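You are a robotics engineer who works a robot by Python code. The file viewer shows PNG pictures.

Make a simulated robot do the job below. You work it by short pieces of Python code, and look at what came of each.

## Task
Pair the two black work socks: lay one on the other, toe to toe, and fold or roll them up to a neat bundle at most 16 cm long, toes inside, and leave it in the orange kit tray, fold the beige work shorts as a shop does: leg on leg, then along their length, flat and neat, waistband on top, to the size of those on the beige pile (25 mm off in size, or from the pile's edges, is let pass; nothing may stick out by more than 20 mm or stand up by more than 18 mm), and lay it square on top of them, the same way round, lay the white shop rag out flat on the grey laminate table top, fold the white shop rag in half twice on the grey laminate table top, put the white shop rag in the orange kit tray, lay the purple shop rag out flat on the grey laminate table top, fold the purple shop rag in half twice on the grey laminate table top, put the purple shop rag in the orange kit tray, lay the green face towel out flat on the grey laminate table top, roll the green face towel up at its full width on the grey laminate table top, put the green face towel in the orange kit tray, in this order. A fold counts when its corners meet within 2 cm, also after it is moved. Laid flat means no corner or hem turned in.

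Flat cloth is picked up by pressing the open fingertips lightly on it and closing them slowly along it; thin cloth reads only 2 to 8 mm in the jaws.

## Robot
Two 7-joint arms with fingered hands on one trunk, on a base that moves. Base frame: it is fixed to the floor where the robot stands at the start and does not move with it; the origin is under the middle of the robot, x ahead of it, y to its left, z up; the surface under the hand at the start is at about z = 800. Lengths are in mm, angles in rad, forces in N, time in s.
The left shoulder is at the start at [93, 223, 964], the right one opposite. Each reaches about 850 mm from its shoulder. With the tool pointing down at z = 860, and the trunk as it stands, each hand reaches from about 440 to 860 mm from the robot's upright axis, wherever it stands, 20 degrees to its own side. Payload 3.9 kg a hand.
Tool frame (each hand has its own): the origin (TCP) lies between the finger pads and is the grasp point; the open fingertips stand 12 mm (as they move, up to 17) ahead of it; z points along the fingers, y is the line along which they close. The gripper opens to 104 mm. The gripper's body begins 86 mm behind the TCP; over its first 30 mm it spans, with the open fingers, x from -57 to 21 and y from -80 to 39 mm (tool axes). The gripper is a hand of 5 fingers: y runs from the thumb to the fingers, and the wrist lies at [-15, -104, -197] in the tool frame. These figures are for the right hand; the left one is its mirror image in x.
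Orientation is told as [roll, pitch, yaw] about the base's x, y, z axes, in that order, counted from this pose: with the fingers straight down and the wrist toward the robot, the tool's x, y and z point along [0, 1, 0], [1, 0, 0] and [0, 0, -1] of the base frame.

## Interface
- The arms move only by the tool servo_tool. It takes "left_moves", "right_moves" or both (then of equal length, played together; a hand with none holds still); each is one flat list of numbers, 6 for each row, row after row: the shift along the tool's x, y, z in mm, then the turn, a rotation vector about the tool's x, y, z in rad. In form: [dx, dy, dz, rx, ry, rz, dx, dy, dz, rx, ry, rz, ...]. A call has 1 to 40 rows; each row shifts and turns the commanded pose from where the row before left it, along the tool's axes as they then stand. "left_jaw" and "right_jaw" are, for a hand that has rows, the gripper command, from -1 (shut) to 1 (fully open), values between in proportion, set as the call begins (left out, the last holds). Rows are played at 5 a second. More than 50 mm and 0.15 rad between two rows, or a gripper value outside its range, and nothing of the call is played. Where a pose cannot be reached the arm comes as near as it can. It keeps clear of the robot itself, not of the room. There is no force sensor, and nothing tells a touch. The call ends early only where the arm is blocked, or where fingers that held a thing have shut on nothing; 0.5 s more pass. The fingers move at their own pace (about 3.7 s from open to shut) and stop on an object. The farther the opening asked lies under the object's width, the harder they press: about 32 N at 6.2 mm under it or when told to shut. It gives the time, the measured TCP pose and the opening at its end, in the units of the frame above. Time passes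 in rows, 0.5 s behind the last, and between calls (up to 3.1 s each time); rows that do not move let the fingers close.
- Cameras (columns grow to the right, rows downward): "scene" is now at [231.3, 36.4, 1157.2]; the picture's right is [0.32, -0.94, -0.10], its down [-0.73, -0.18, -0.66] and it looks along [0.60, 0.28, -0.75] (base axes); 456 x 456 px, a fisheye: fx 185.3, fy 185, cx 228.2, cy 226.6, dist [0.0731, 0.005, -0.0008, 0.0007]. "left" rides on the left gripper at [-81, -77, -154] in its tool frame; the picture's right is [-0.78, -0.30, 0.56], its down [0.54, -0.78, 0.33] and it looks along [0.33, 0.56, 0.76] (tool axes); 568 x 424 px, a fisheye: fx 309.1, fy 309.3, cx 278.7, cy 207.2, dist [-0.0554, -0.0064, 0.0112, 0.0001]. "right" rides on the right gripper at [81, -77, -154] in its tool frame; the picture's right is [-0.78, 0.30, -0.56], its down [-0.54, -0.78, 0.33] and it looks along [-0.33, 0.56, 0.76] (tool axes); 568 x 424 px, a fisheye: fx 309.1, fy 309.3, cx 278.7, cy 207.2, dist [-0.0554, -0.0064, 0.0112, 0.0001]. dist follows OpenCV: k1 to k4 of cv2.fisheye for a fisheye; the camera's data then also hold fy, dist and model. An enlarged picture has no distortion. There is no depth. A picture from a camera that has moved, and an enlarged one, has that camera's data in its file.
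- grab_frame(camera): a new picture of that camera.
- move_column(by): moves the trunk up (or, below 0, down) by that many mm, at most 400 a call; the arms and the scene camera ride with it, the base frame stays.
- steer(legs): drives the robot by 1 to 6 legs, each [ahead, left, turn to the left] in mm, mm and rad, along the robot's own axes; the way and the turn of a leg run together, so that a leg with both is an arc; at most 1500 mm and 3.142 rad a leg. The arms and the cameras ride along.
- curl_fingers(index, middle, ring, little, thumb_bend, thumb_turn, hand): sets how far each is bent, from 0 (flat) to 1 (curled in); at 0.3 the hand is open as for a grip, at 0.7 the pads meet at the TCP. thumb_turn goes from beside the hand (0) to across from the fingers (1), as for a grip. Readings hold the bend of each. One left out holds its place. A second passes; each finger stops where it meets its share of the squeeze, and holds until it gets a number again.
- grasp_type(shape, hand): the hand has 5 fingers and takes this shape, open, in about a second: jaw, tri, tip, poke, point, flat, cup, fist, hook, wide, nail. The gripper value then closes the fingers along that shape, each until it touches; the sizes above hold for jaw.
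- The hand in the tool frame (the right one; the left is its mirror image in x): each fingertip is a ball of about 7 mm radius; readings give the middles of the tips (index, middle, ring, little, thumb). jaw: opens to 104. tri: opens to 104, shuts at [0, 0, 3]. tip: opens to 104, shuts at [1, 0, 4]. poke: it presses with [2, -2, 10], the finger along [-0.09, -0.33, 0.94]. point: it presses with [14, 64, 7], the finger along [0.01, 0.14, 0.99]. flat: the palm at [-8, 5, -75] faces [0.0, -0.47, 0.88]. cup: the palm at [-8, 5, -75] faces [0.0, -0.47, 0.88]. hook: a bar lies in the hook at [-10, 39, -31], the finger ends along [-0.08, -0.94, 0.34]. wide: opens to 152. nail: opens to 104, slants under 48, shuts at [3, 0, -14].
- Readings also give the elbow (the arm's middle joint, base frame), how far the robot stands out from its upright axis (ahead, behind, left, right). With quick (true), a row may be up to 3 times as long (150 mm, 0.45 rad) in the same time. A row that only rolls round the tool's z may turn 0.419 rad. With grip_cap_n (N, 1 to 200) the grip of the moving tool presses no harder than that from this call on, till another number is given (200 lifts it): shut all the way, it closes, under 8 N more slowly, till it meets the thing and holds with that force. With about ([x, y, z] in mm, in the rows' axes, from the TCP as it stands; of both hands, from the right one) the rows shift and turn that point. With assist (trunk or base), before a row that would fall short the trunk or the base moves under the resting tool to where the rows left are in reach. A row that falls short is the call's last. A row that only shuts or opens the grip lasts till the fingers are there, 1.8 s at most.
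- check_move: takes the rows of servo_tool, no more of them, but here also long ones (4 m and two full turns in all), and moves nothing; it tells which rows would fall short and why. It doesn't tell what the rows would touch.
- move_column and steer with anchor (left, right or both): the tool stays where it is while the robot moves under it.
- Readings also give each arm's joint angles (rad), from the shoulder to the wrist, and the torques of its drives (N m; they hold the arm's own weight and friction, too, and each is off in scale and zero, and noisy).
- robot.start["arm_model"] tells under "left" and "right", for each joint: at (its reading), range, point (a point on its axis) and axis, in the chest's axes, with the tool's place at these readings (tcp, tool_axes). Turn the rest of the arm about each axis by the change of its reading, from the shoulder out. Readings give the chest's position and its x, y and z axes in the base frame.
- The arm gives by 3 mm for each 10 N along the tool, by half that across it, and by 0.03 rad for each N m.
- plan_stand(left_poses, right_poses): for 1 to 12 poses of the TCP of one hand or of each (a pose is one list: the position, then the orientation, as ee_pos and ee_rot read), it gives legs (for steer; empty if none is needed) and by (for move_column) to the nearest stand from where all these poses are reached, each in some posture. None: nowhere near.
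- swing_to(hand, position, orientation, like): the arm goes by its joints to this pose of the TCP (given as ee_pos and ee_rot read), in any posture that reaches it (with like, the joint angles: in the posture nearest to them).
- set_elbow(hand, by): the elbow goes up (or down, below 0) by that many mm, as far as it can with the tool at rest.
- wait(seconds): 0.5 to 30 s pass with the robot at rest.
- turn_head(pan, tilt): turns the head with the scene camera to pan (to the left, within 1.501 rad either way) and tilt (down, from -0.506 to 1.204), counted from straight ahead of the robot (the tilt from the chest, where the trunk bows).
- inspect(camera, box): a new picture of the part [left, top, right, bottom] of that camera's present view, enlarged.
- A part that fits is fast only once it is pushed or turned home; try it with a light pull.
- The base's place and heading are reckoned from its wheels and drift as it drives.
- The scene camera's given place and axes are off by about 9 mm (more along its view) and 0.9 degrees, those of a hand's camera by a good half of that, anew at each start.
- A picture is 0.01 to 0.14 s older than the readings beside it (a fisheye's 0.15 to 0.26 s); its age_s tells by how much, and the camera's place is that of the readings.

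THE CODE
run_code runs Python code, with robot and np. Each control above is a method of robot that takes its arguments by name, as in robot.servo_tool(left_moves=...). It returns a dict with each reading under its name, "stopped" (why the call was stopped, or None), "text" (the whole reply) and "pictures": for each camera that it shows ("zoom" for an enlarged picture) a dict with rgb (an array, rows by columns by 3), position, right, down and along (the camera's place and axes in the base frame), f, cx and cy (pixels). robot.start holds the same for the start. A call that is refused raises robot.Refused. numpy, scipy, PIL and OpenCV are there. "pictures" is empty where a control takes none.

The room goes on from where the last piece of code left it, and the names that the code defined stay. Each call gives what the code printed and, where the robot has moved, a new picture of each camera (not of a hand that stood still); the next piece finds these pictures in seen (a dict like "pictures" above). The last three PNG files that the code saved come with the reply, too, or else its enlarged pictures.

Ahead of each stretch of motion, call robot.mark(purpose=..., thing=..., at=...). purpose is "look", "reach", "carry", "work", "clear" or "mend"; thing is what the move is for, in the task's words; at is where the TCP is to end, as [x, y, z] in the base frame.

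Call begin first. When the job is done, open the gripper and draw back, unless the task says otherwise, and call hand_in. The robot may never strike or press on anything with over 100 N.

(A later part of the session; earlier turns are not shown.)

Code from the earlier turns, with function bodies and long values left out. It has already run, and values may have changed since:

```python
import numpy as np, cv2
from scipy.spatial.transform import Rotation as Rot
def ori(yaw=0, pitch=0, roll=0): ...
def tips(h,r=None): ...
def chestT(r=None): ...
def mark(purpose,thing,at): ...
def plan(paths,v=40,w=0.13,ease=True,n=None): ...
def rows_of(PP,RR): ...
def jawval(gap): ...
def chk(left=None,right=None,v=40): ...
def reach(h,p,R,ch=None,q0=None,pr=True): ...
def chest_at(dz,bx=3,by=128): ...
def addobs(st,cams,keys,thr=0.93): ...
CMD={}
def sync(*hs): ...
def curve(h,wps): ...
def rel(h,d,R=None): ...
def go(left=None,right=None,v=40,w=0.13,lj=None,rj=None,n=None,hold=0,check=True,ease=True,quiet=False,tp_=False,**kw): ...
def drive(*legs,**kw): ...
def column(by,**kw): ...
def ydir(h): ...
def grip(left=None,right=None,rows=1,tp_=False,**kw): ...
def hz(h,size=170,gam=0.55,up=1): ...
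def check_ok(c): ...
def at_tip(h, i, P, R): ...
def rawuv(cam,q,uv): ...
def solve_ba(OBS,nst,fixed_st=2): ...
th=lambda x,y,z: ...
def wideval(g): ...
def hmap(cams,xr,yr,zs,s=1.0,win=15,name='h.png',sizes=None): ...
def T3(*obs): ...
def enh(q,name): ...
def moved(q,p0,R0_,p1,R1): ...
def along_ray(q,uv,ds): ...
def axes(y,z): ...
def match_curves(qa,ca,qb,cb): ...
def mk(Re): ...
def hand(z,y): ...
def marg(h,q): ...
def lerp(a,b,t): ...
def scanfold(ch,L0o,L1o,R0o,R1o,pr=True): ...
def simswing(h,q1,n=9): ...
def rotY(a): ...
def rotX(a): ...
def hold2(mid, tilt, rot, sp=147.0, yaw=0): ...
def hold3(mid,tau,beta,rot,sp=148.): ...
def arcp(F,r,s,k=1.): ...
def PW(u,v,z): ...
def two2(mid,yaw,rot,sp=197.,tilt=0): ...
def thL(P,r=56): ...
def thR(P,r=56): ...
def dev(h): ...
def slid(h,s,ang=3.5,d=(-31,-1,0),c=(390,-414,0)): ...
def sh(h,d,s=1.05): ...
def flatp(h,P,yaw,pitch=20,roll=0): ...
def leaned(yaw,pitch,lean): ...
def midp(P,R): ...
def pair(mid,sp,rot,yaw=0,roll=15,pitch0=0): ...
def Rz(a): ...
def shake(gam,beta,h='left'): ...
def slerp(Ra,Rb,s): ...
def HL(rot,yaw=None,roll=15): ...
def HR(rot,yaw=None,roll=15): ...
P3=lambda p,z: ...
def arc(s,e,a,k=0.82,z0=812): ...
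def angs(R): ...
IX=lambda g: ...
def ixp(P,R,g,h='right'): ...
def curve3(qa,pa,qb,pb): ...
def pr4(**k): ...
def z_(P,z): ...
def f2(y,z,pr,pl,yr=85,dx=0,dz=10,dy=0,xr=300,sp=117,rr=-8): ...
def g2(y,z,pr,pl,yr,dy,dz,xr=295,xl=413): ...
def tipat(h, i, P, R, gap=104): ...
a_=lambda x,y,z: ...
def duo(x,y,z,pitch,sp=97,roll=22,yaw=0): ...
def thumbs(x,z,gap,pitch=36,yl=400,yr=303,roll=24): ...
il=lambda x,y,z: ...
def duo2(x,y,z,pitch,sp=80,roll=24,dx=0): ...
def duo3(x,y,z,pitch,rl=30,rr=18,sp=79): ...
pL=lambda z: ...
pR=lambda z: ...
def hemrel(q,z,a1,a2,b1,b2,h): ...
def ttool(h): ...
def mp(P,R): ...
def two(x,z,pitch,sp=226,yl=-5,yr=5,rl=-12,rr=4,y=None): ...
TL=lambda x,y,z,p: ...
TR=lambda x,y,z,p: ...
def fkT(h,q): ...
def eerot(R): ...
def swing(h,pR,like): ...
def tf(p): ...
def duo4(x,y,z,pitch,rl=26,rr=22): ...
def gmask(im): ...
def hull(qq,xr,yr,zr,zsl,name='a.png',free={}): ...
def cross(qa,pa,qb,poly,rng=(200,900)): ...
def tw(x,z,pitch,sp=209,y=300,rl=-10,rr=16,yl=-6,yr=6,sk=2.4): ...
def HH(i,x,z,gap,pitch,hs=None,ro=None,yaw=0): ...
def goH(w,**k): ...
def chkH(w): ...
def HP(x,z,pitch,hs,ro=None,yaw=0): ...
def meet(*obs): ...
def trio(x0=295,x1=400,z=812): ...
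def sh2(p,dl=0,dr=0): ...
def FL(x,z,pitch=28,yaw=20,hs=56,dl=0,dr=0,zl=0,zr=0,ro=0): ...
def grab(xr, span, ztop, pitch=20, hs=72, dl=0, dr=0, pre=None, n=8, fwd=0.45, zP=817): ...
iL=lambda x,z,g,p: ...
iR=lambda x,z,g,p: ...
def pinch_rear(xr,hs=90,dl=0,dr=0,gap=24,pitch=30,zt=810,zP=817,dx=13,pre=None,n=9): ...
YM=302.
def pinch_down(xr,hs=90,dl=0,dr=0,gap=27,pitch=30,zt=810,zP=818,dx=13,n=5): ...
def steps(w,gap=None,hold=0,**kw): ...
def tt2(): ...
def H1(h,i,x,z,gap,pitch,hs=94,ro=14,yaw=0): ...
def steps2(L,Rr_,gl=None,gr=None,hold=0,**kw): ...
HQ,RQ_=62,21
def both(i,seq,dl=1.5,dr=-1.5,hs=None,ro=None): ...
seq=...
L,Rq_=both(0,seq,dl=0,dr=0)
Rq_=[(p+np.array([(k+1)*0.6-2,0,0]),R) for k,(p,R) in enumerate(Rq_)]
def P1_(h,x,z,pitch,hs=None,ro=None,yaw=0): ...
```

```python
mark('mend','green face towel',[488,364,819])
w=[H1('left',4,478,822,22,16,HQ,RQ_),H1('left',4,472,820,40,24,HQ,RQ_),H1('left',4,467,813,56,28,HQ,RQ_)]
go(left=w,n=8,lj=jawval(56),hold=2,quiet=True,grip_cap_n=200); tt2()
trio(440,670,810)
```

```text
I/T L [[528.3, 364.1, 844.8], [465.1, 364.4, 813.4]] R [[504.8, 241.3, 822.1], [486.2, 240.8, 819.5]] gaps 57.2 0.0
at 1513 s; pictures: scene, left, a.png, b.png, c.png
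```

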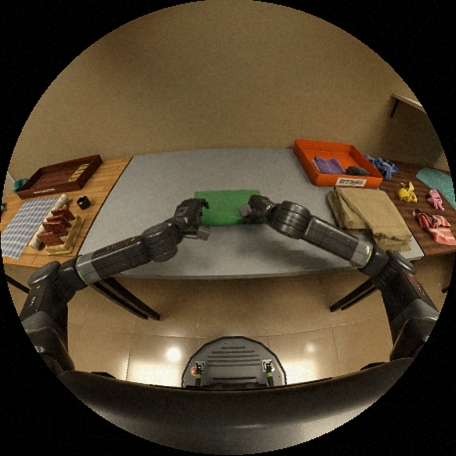

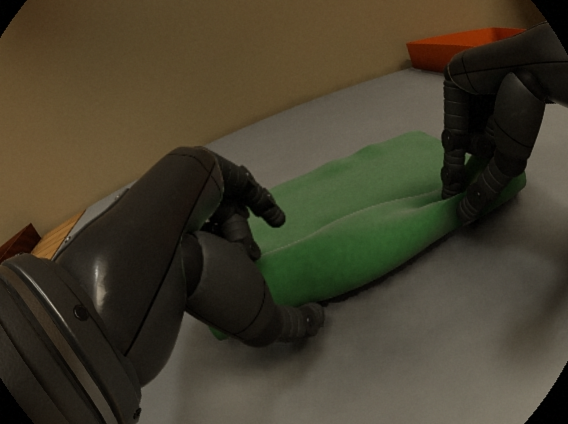

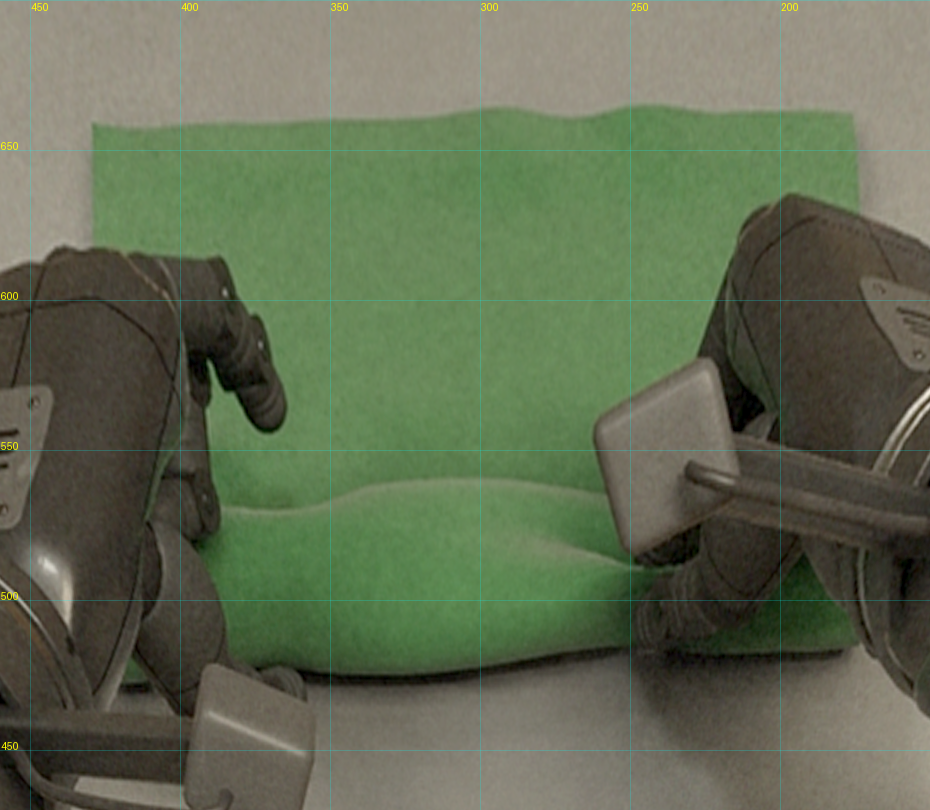

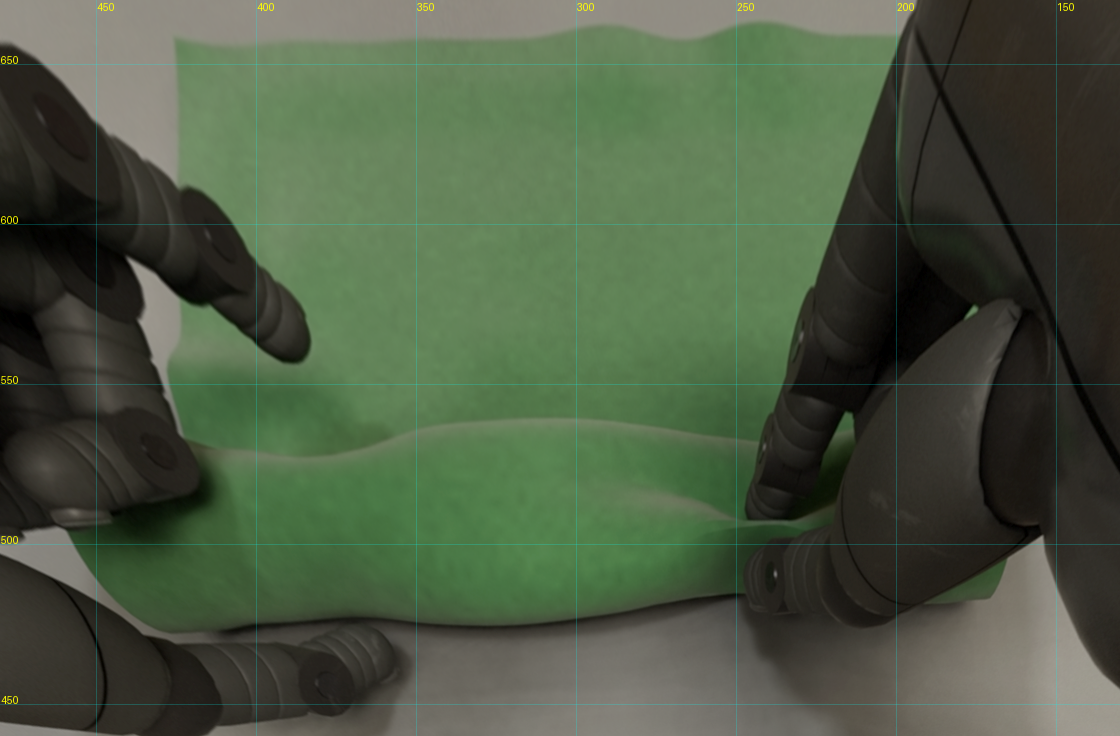

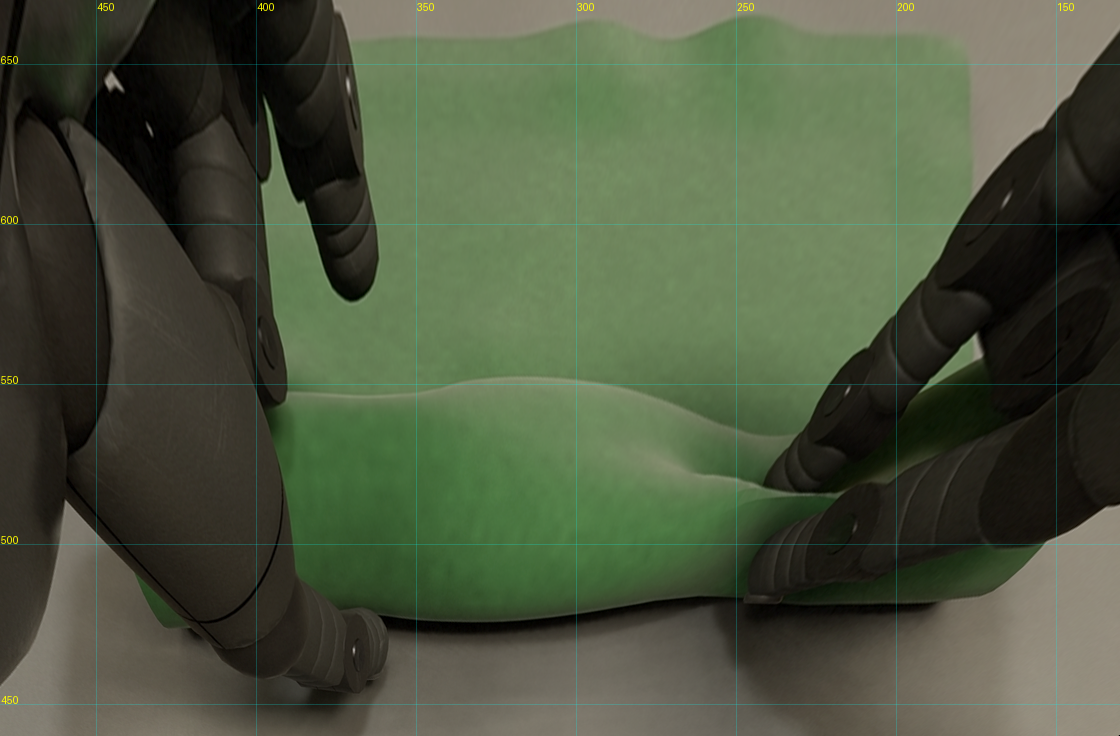

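```python
mark('reach','green face towel',[488,364,819])
def steps1(h,w,hold=0,**kw):
    PP=np.array([CMD[h][0]]+[p[0] for p in w]); RR=Rot.from_matrix(np.array([CMD[h][1]]+[p[1] for p in w]))
    rw=rows_of(PP,RR); assert np.linalg.norm(rw[:,3:],axis=1).max()<0.1499,np.linalg.norm(rw[:,3:],axis=1).round(3)
    a={h+'_moves':[float(x) for x in np.vstack([rw,np.zeros((hold,6))]).ravel()]}
    c=robot.check_move(**a)
    if not check_ok(c): print('CHECK:',c['text']); raise RuntimeError('not reachable')
    r=robot.servo_tool(**a,**kw); globals()['S']=r
    if r['stopped']: print(r['text'][:400]); sync(h); raise RuntimeError('stopped')
    CMD[h]=w[-1]; return r
seq=[(467,812,50,32),(468,811,45,35),(468,811,39,37),(469,811,34,36),(469,811,28,30),(470,811,22,24),(472,811,17,22),(475,812,11,21),(478,814,6,20),(480,816,4,18)]
steps1('left',[H1('left',4,x,z,g,p,HQ,RQ_) for x,z,g,p in seq],hold=3,left_jaw=-1,grip_cap_n=8); tt2()
trio(440,670,810)
```

```text
I/T L [[493.9, 361.6, 820.4], [476.4, 362.9, 815.5]] R [[504.8, 241.3, 822.1], [486.2, 240.8, 819.5]] gaps 0.0 0.0
at 1516 s; pictures: scene, left, a.png, b.png, c.png
```

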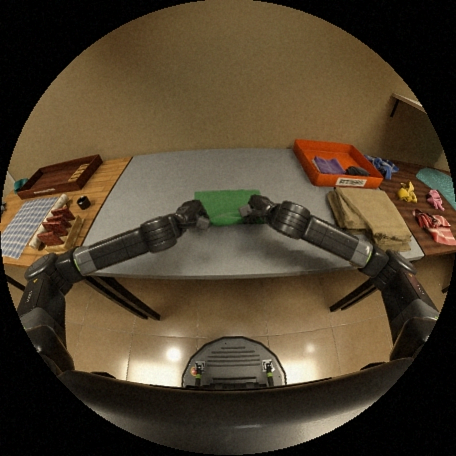

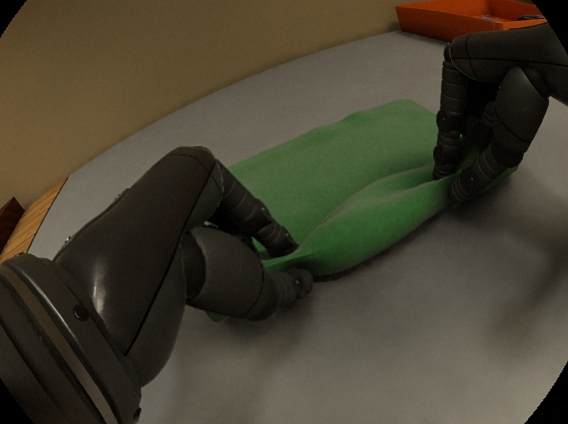

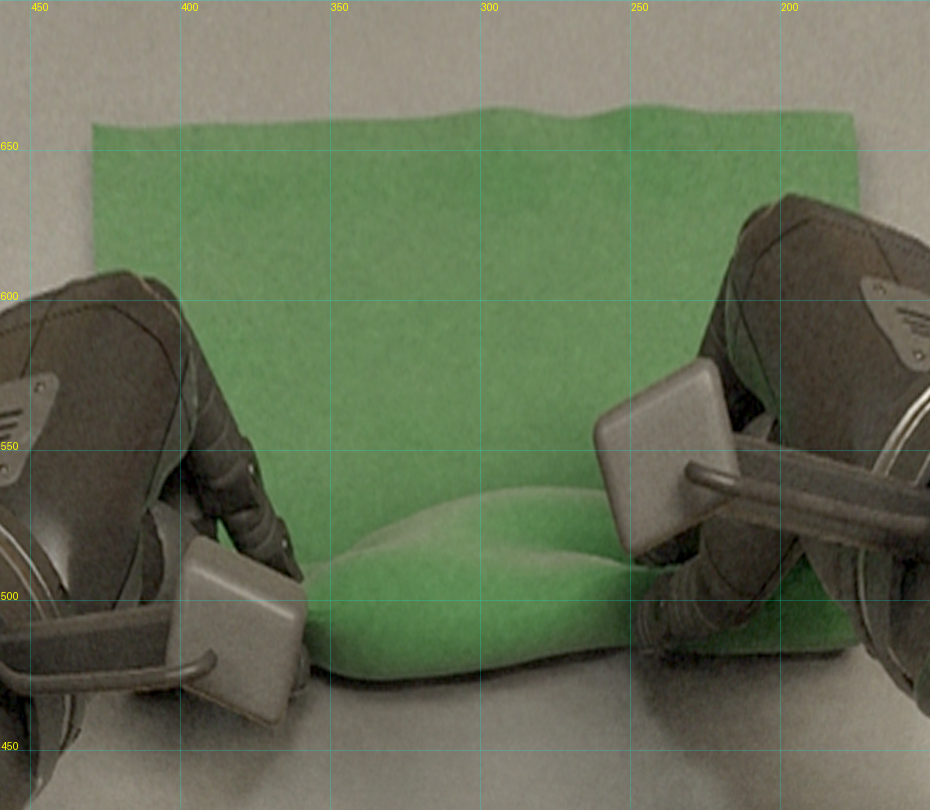

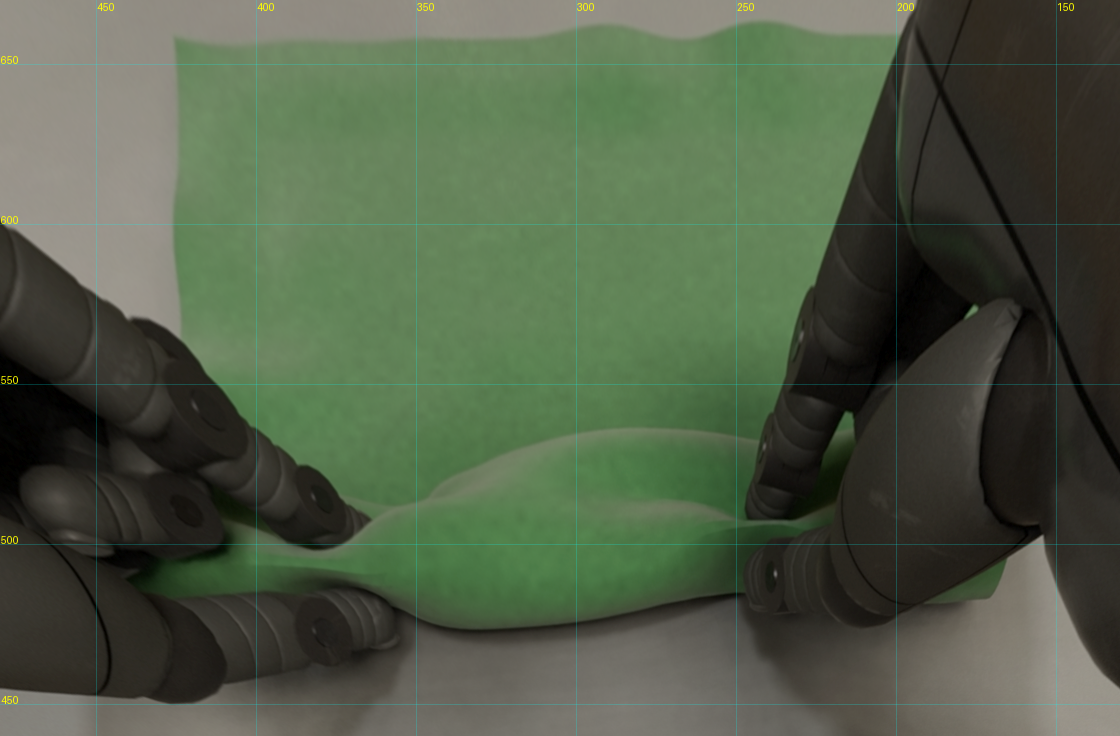

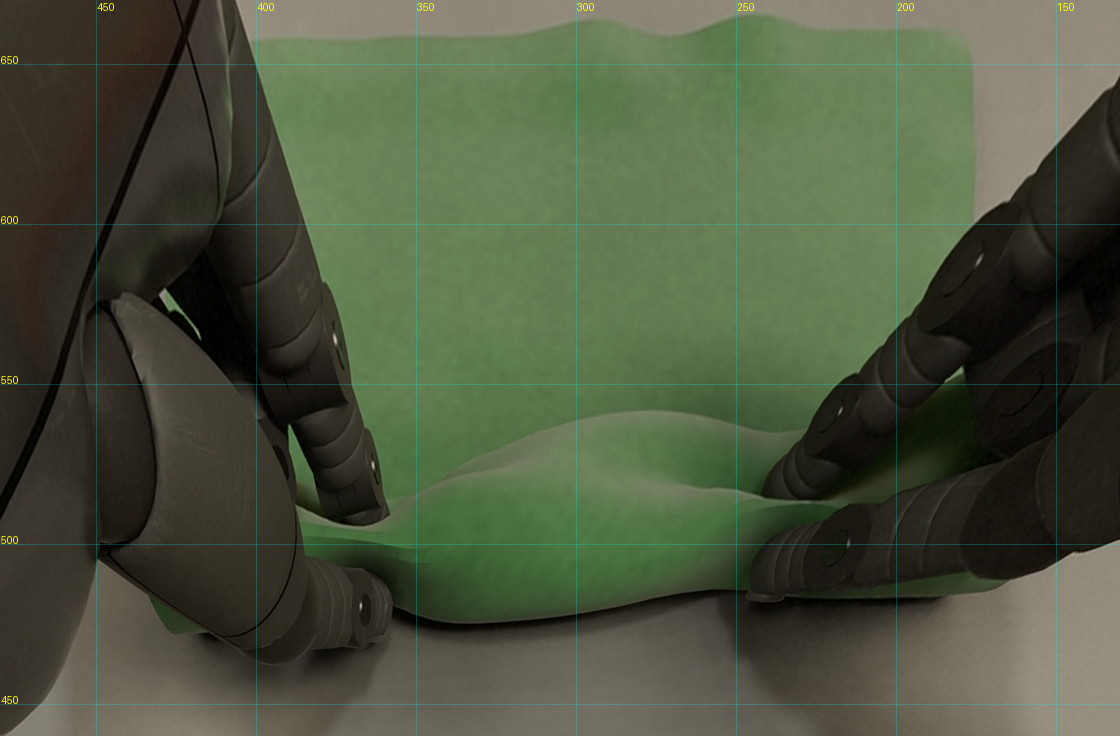

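```python
mark('work','green face towel',[538,302,840])
wl=[P1_('left',496,829,8,63),P1_('left',514,837,-6,64.5),P1_('left',534,838,-18,65)]
wr=[P1_('right',504,833,5,63),P1_('right',520,841,-7,64.5),P1_('right',539,842,-18,65)]
go(left=wl,right=wr,n=8,hold=2,quiet=True); tt2()
trio(460,680,810)
```

```text
I/T L [[537.4, 365.2, 837.8], [521.0, 366.1, 842.8]] R [[545.0, 238.5, 838.8], [527.8, 237.6, 845.7]] gaps 0.0 0.0
at 1519 s; pictures: scene, right, left, a.png, b.png, c.png
```

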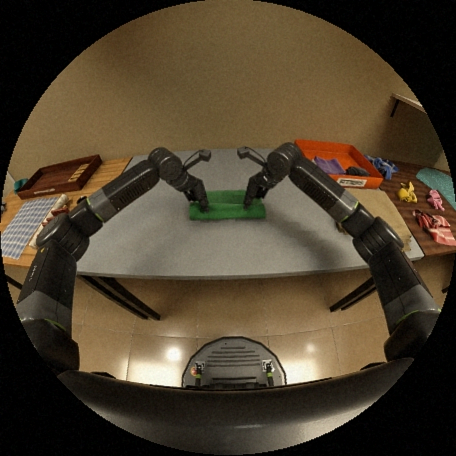

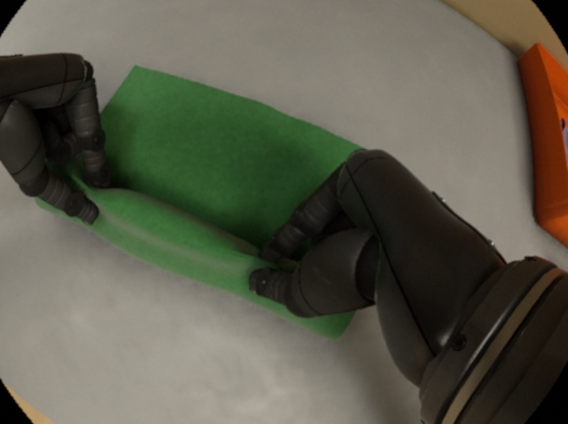

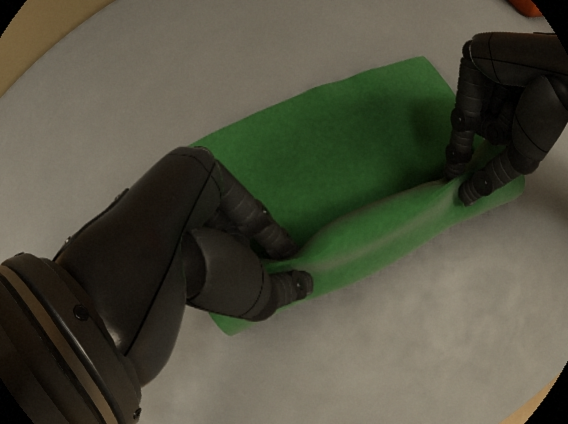

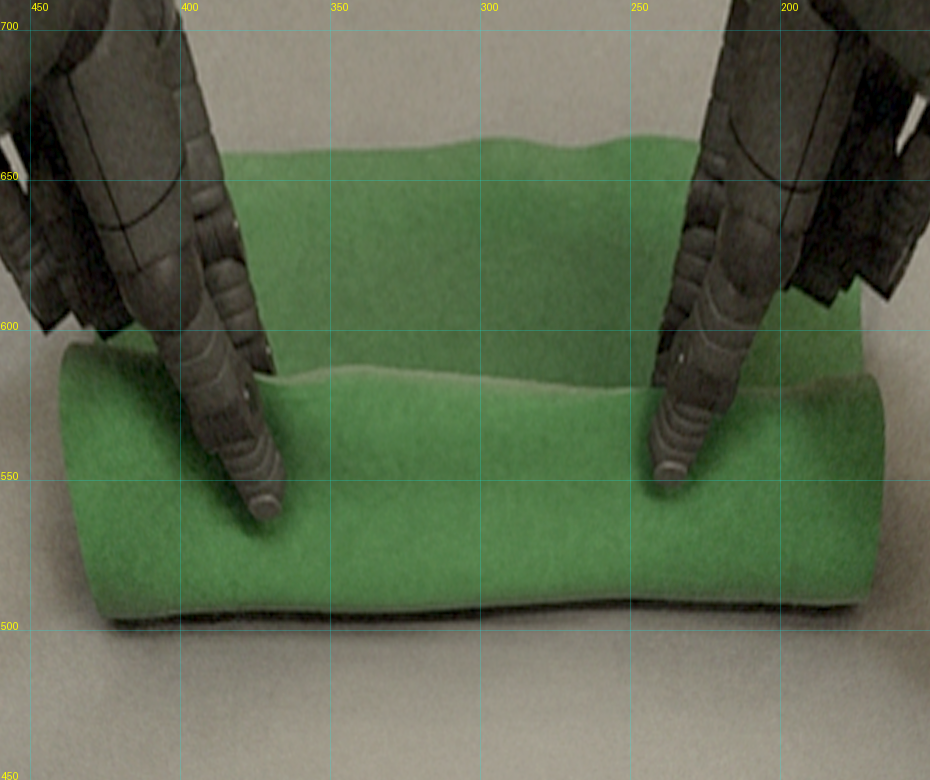

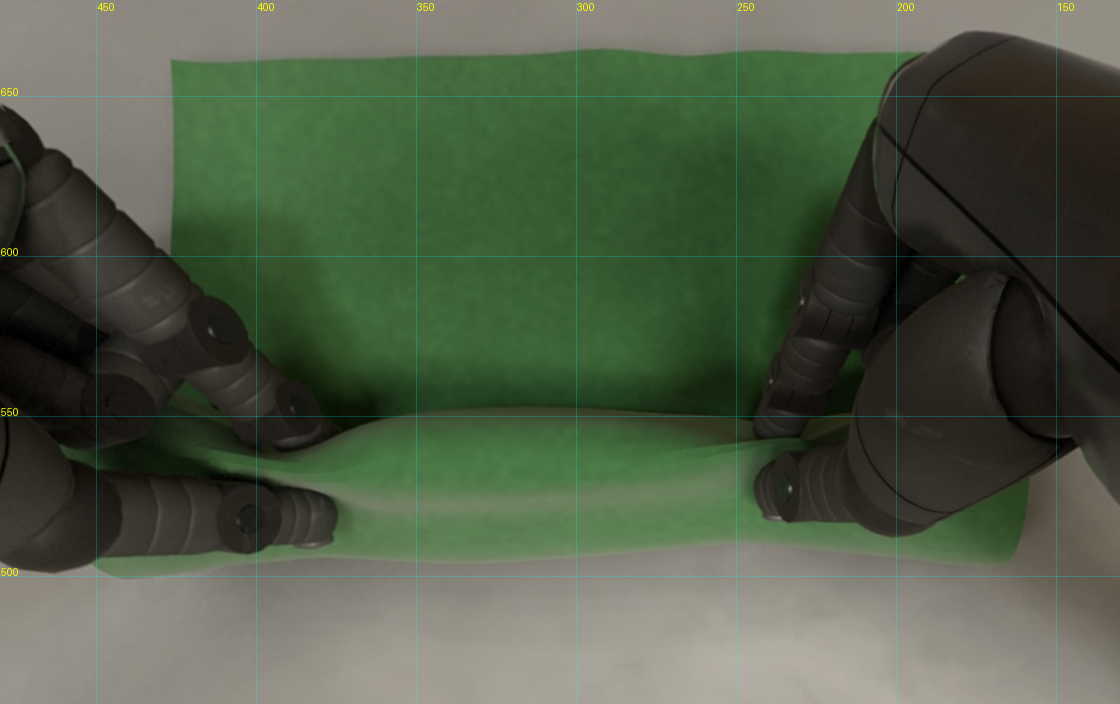

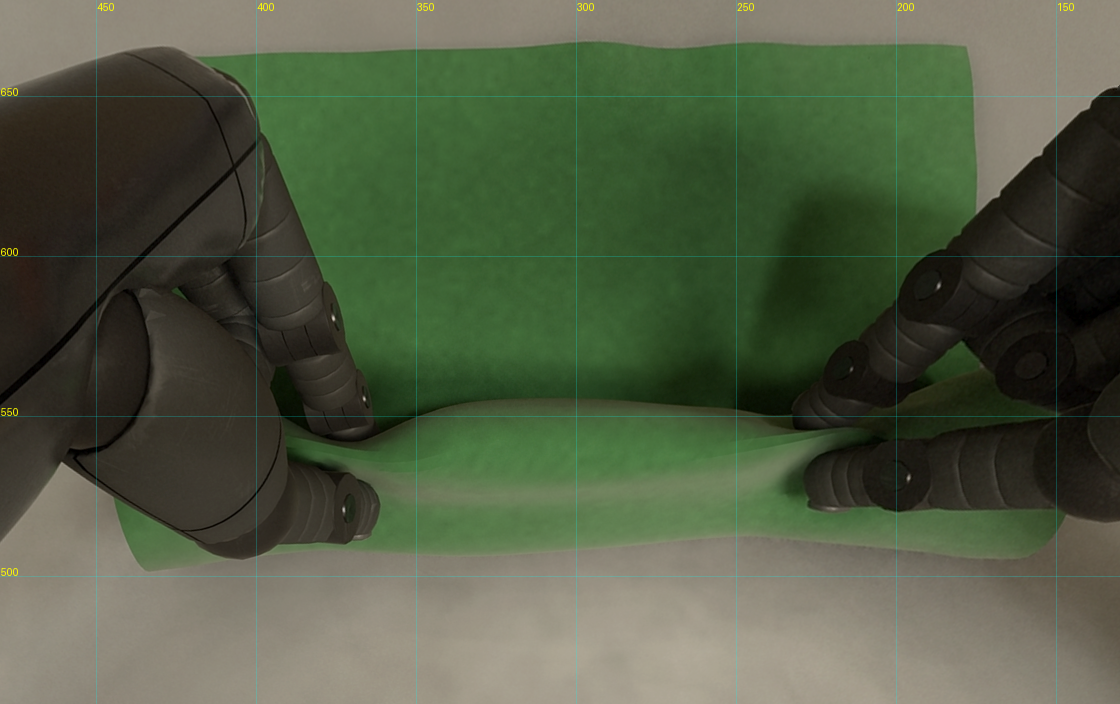

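```python
wl=[P1_('left',551,833,-26,65),P1_('left',564,826,-26,64.5),P1_('left',569,823,-16,64)]
wr=[P1_('right',555,835,-26,65),P1_('right',567,827,-26,64.5),P1_('right',572,823,-16,64)]
go(left=wl,right=wr,n=7,hold=2,quiet=True); tt2()
trio(480,690,810)
```

```text
I/T L [[573.4, 363.3, 822.8], [555.9, 365.4, 827.5]] R [[577.8, 240.1, 821.5], [560.4, 238.5, 826.3]] gaps 0.0 0.0
at 1521 s; pictures: scene, right, left, a.png, b.png, c.png
```

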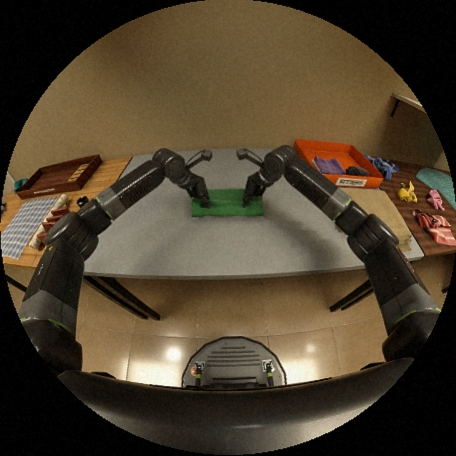

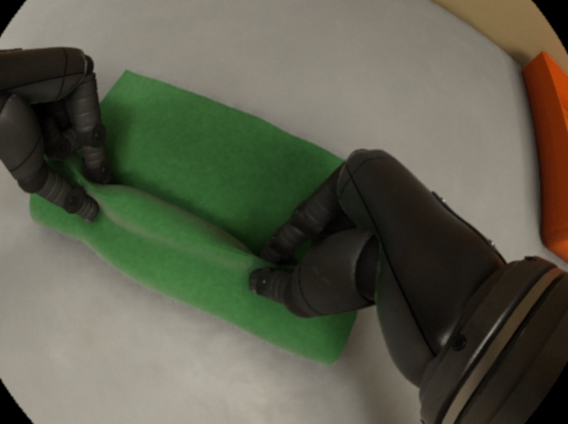

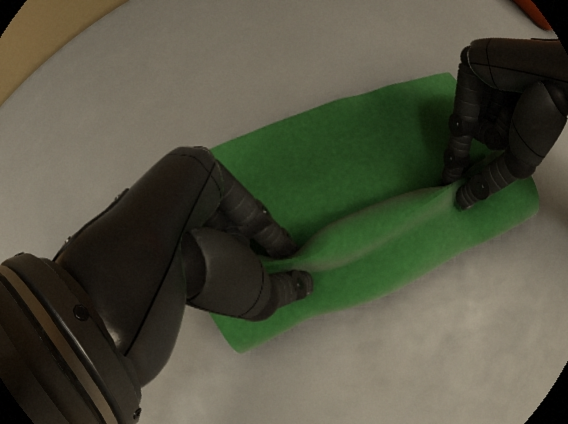

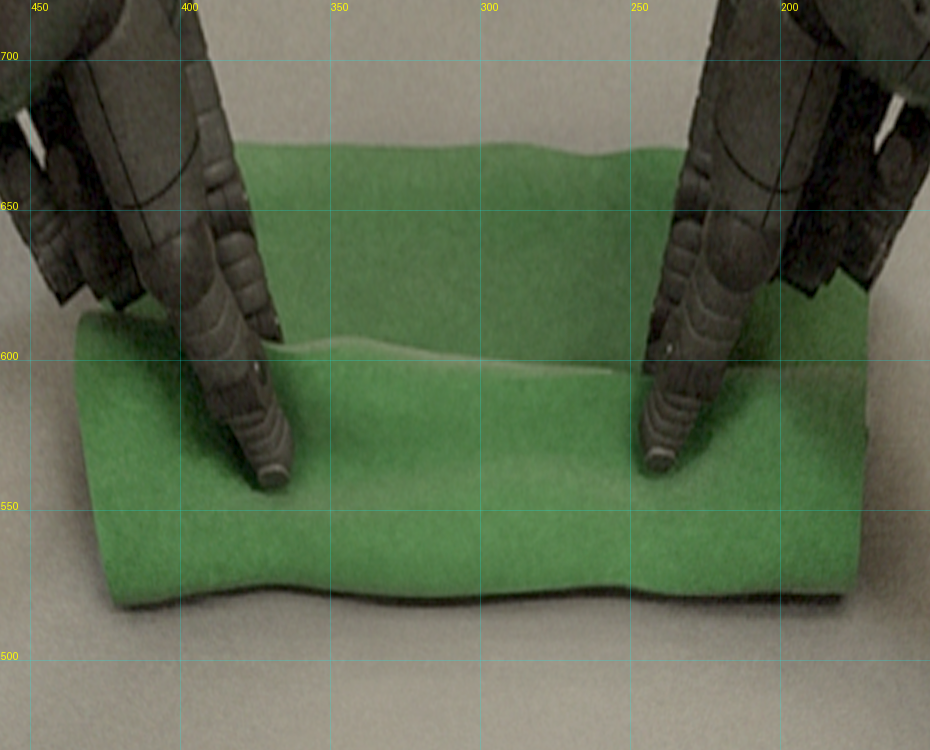

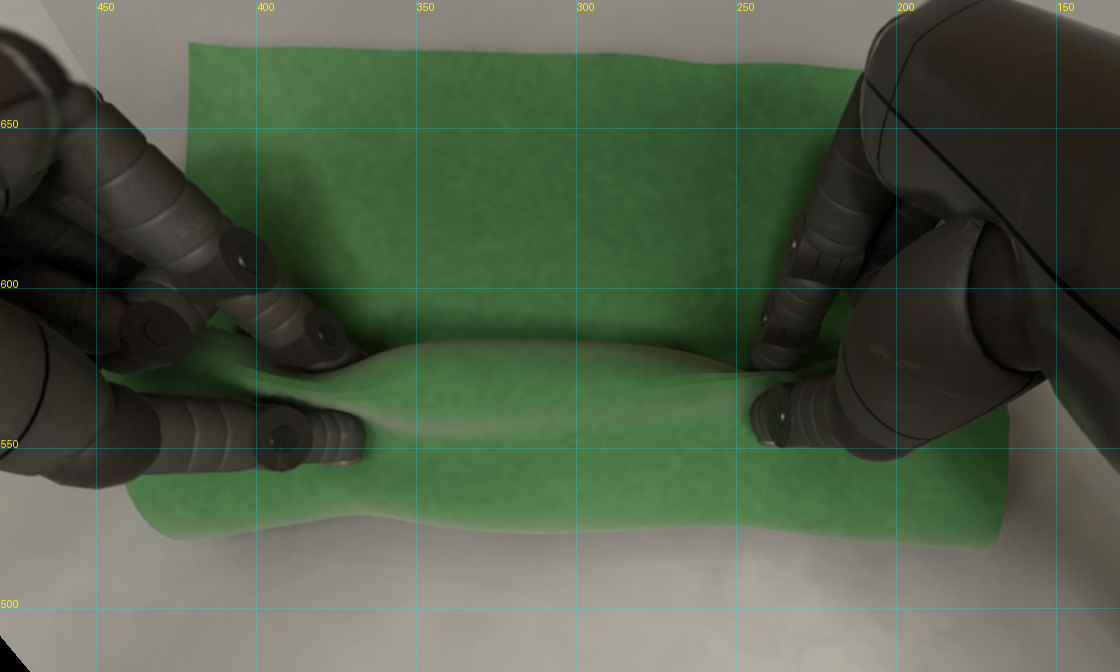

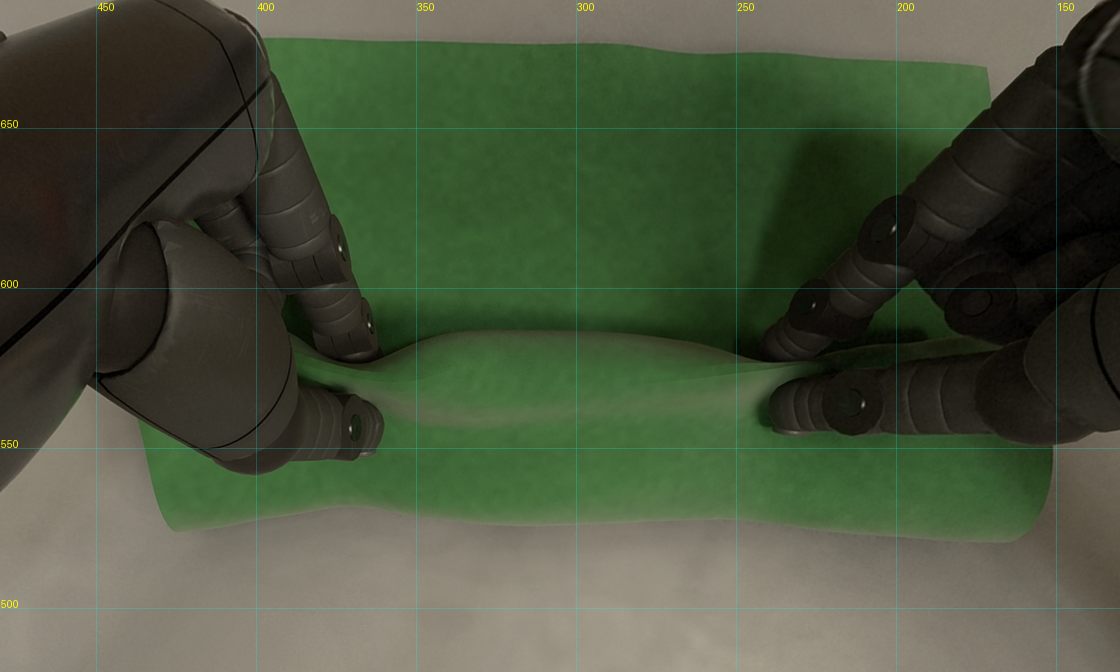

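```python
seq=[(11,-9),(17,-4),(22,-2),(28,-1),(33,0),(39,0),(45,0),(50,0),(56,0)]
L=[H1('left',4,558+k*0.4,827,g,p,63.5,21) for k,(g,p) in enumerate(seq)]
Rq_=[H1('right',4,561+k*0.2,827,g,p,63.5,21) for k,(g,p) in enumerate(seq)]
steps2(L,Rq_,56,56,hold=1,grip_cap_n=200); tt2()
trio(480,690,810)
```

```text
I/T L [[630.5, 366.5, 826.6], [559.2, 366.6, 827.1]] R [[632.6, 239.2, 825.7], [561.1, 238.3, 826.8]] gaps 57.4 56.8
at 1523 s; pictures: scene, right, left, a.png, b.png, c.png
```

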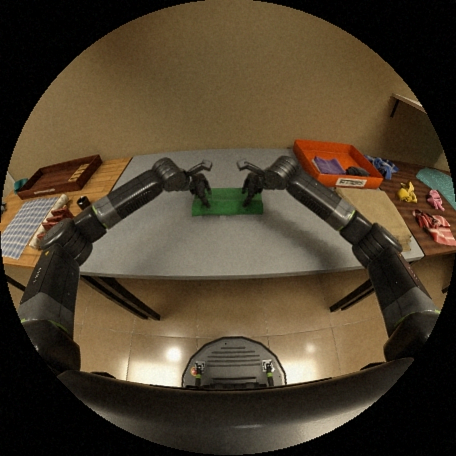

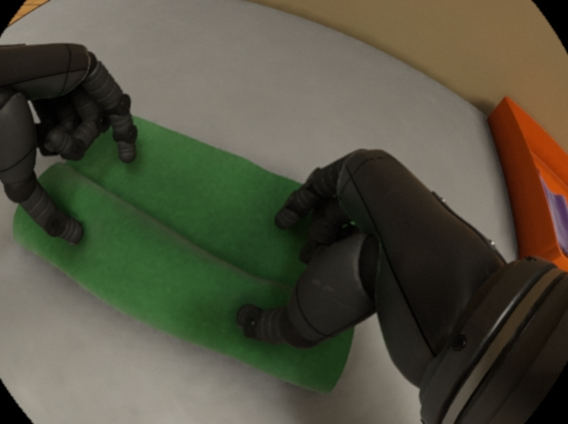

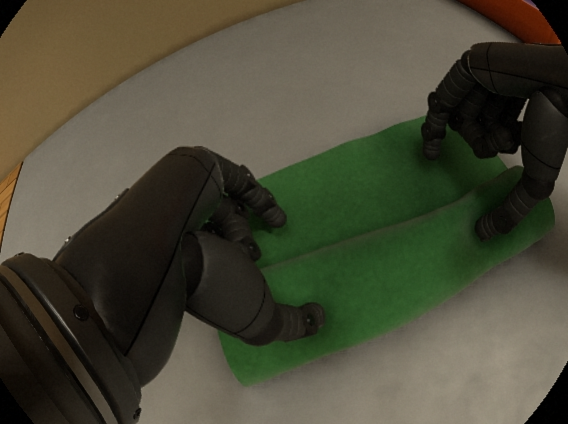

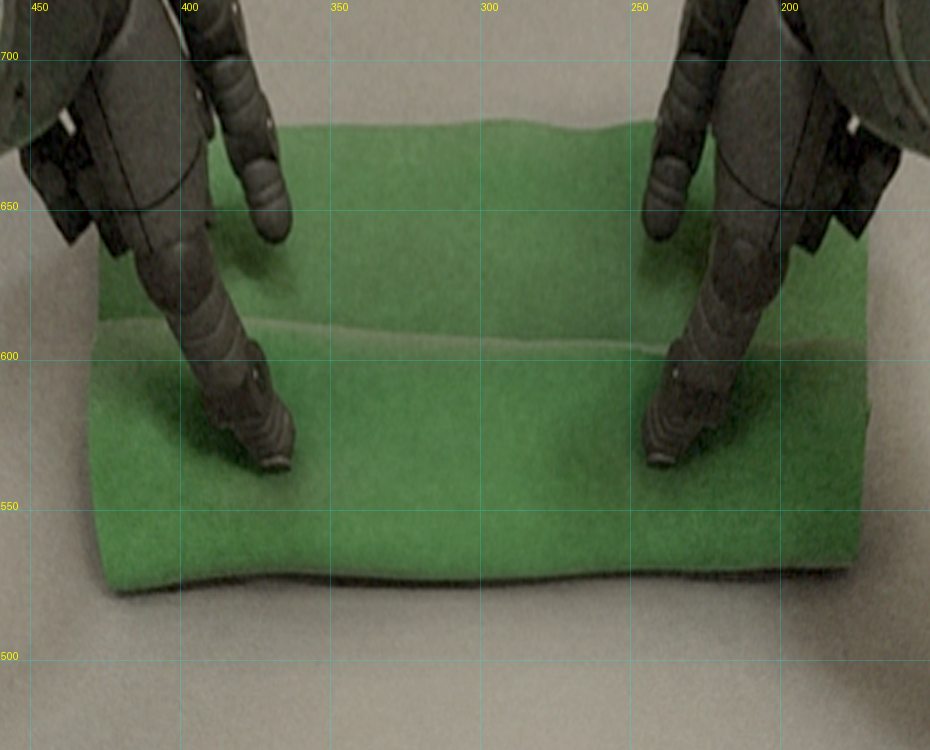

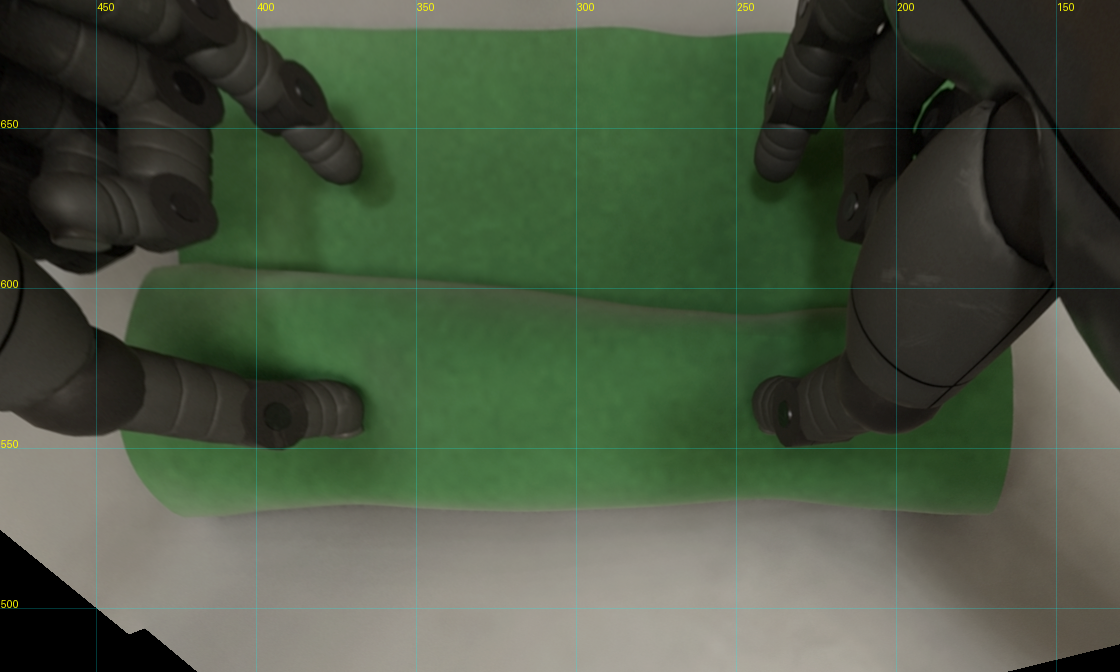

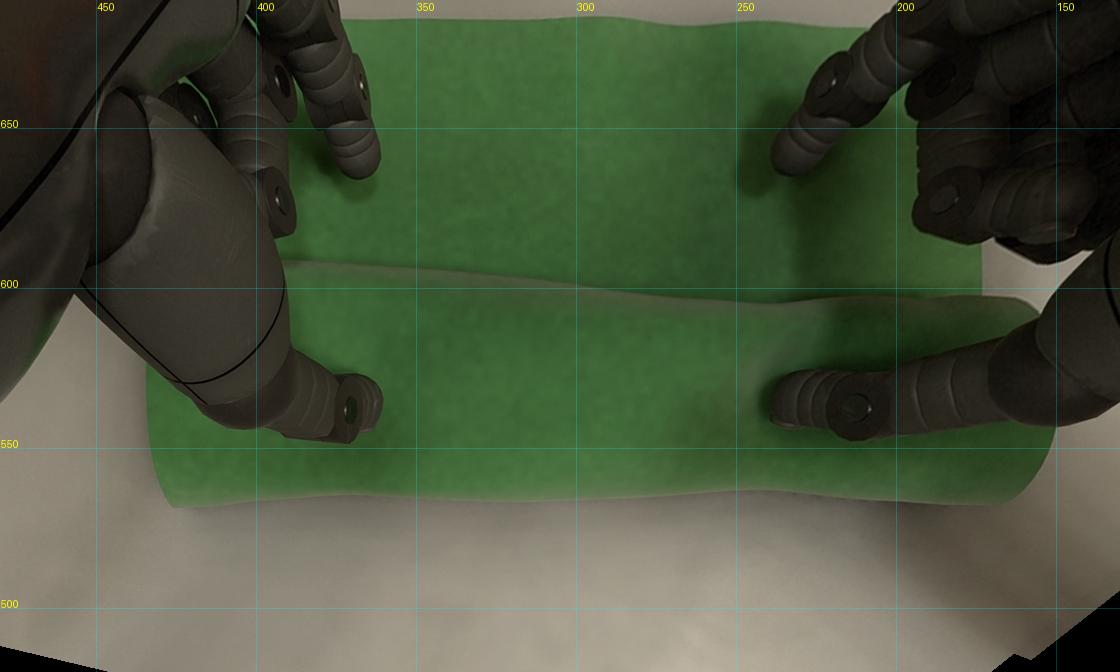

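```python
mark('work','green face towel',[595,302,827])
drive([100,0,0],anchor='both'); tt2()
trio(490,700,810)
```

```text
t 1525.5 stopped None baseT [ 49. 279.] 0.02
  left [596.8 367.3 831. ] ypr [  0.1  -0.  -20.8] gap 57.4 q [ 1.33  0.72 -1.31  1.88  0.83 -1.09  1.32] el [334. 710. 991.]
  right [598.2 238.2 830.7] ypr [ 0.2  0.1 21. ] gap 56.6 q [ 1.14  0.58 -1.08  1.87  0.71 -1.26  1.26] el [ 349. -105.  939.]
I/T L [[631.4, 366.9, 827.4], [560.1, 367.0, 827.8]] R [[633.1, 240.2, 826.8], [561.6, 239.1, 827.7]] gaps 57.4 56.6
at 1526 s; pictures: scene, a.png, b.png, c.png
```

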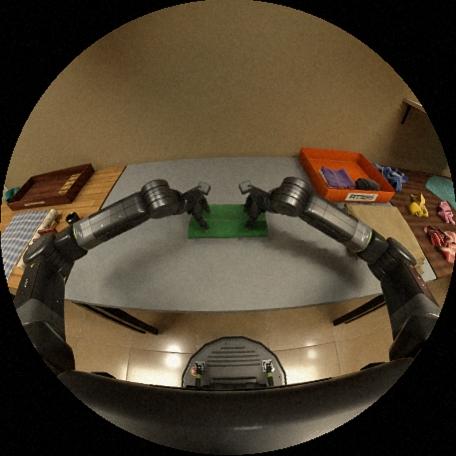

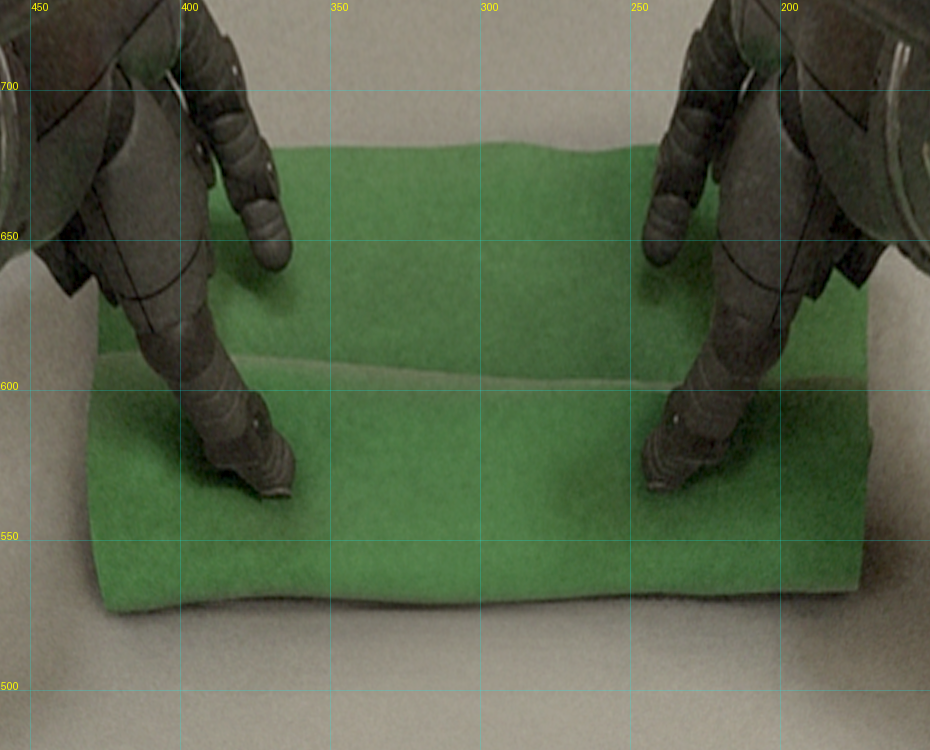

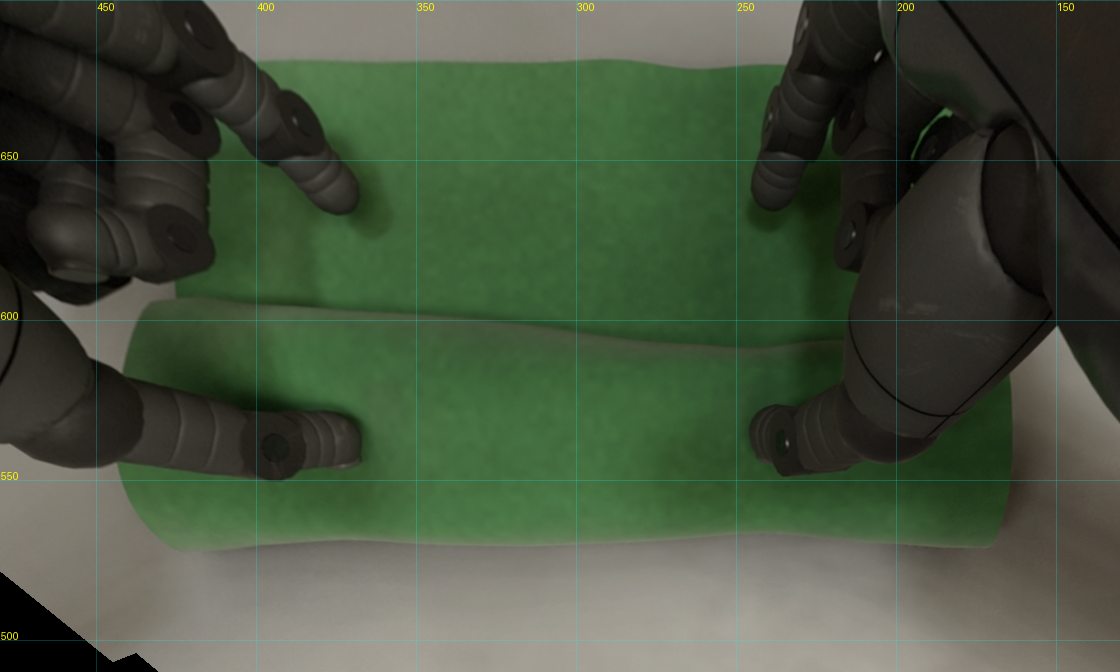

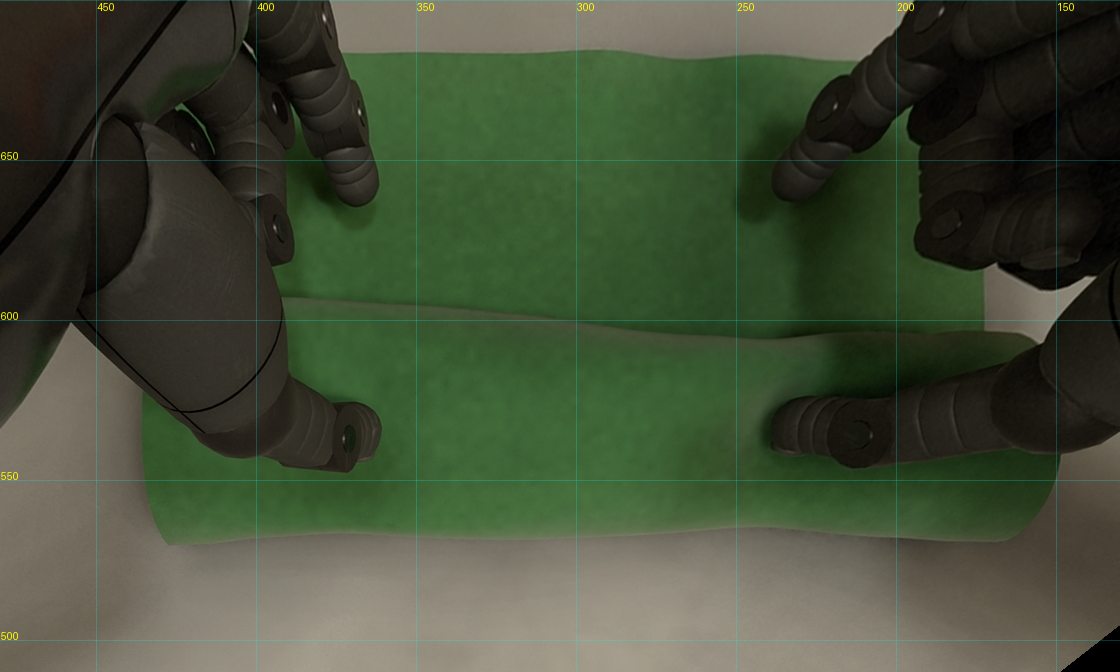

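```python
mark('reach','green face towel',[540,302,826])
def behind(h,x0,xr,g0=56):
    w=[H1(h,4,x0,839,g0-8,2,64,21),H1(h,4,x0-18,847,38,8,64,21),H1(h,4,xr-11,838,28,20,64,21),H1(h,4,xr-10,818,27,34,64,21)]
    kw=dict(lj=jawval(27)) if h=='left' else dict(rj=jawval(27))
    go(**{h:w},n=8,quiet=True,grip_cap_n=200,**kw)
behind('left',560,529); behind('right',562,533)
tt2()
trio(490,700,810)
```

```text
I/T L [[553.0, 365.5, 839.9], [517.6, 366.5, 817.9]] R [[557.8, 238.5, 840.0], [520.9, 238.7, 817.4]] gaps 25.9 25.6
at 1530 s; pictures: scene, right, left, a.png, b.png, c.png
```

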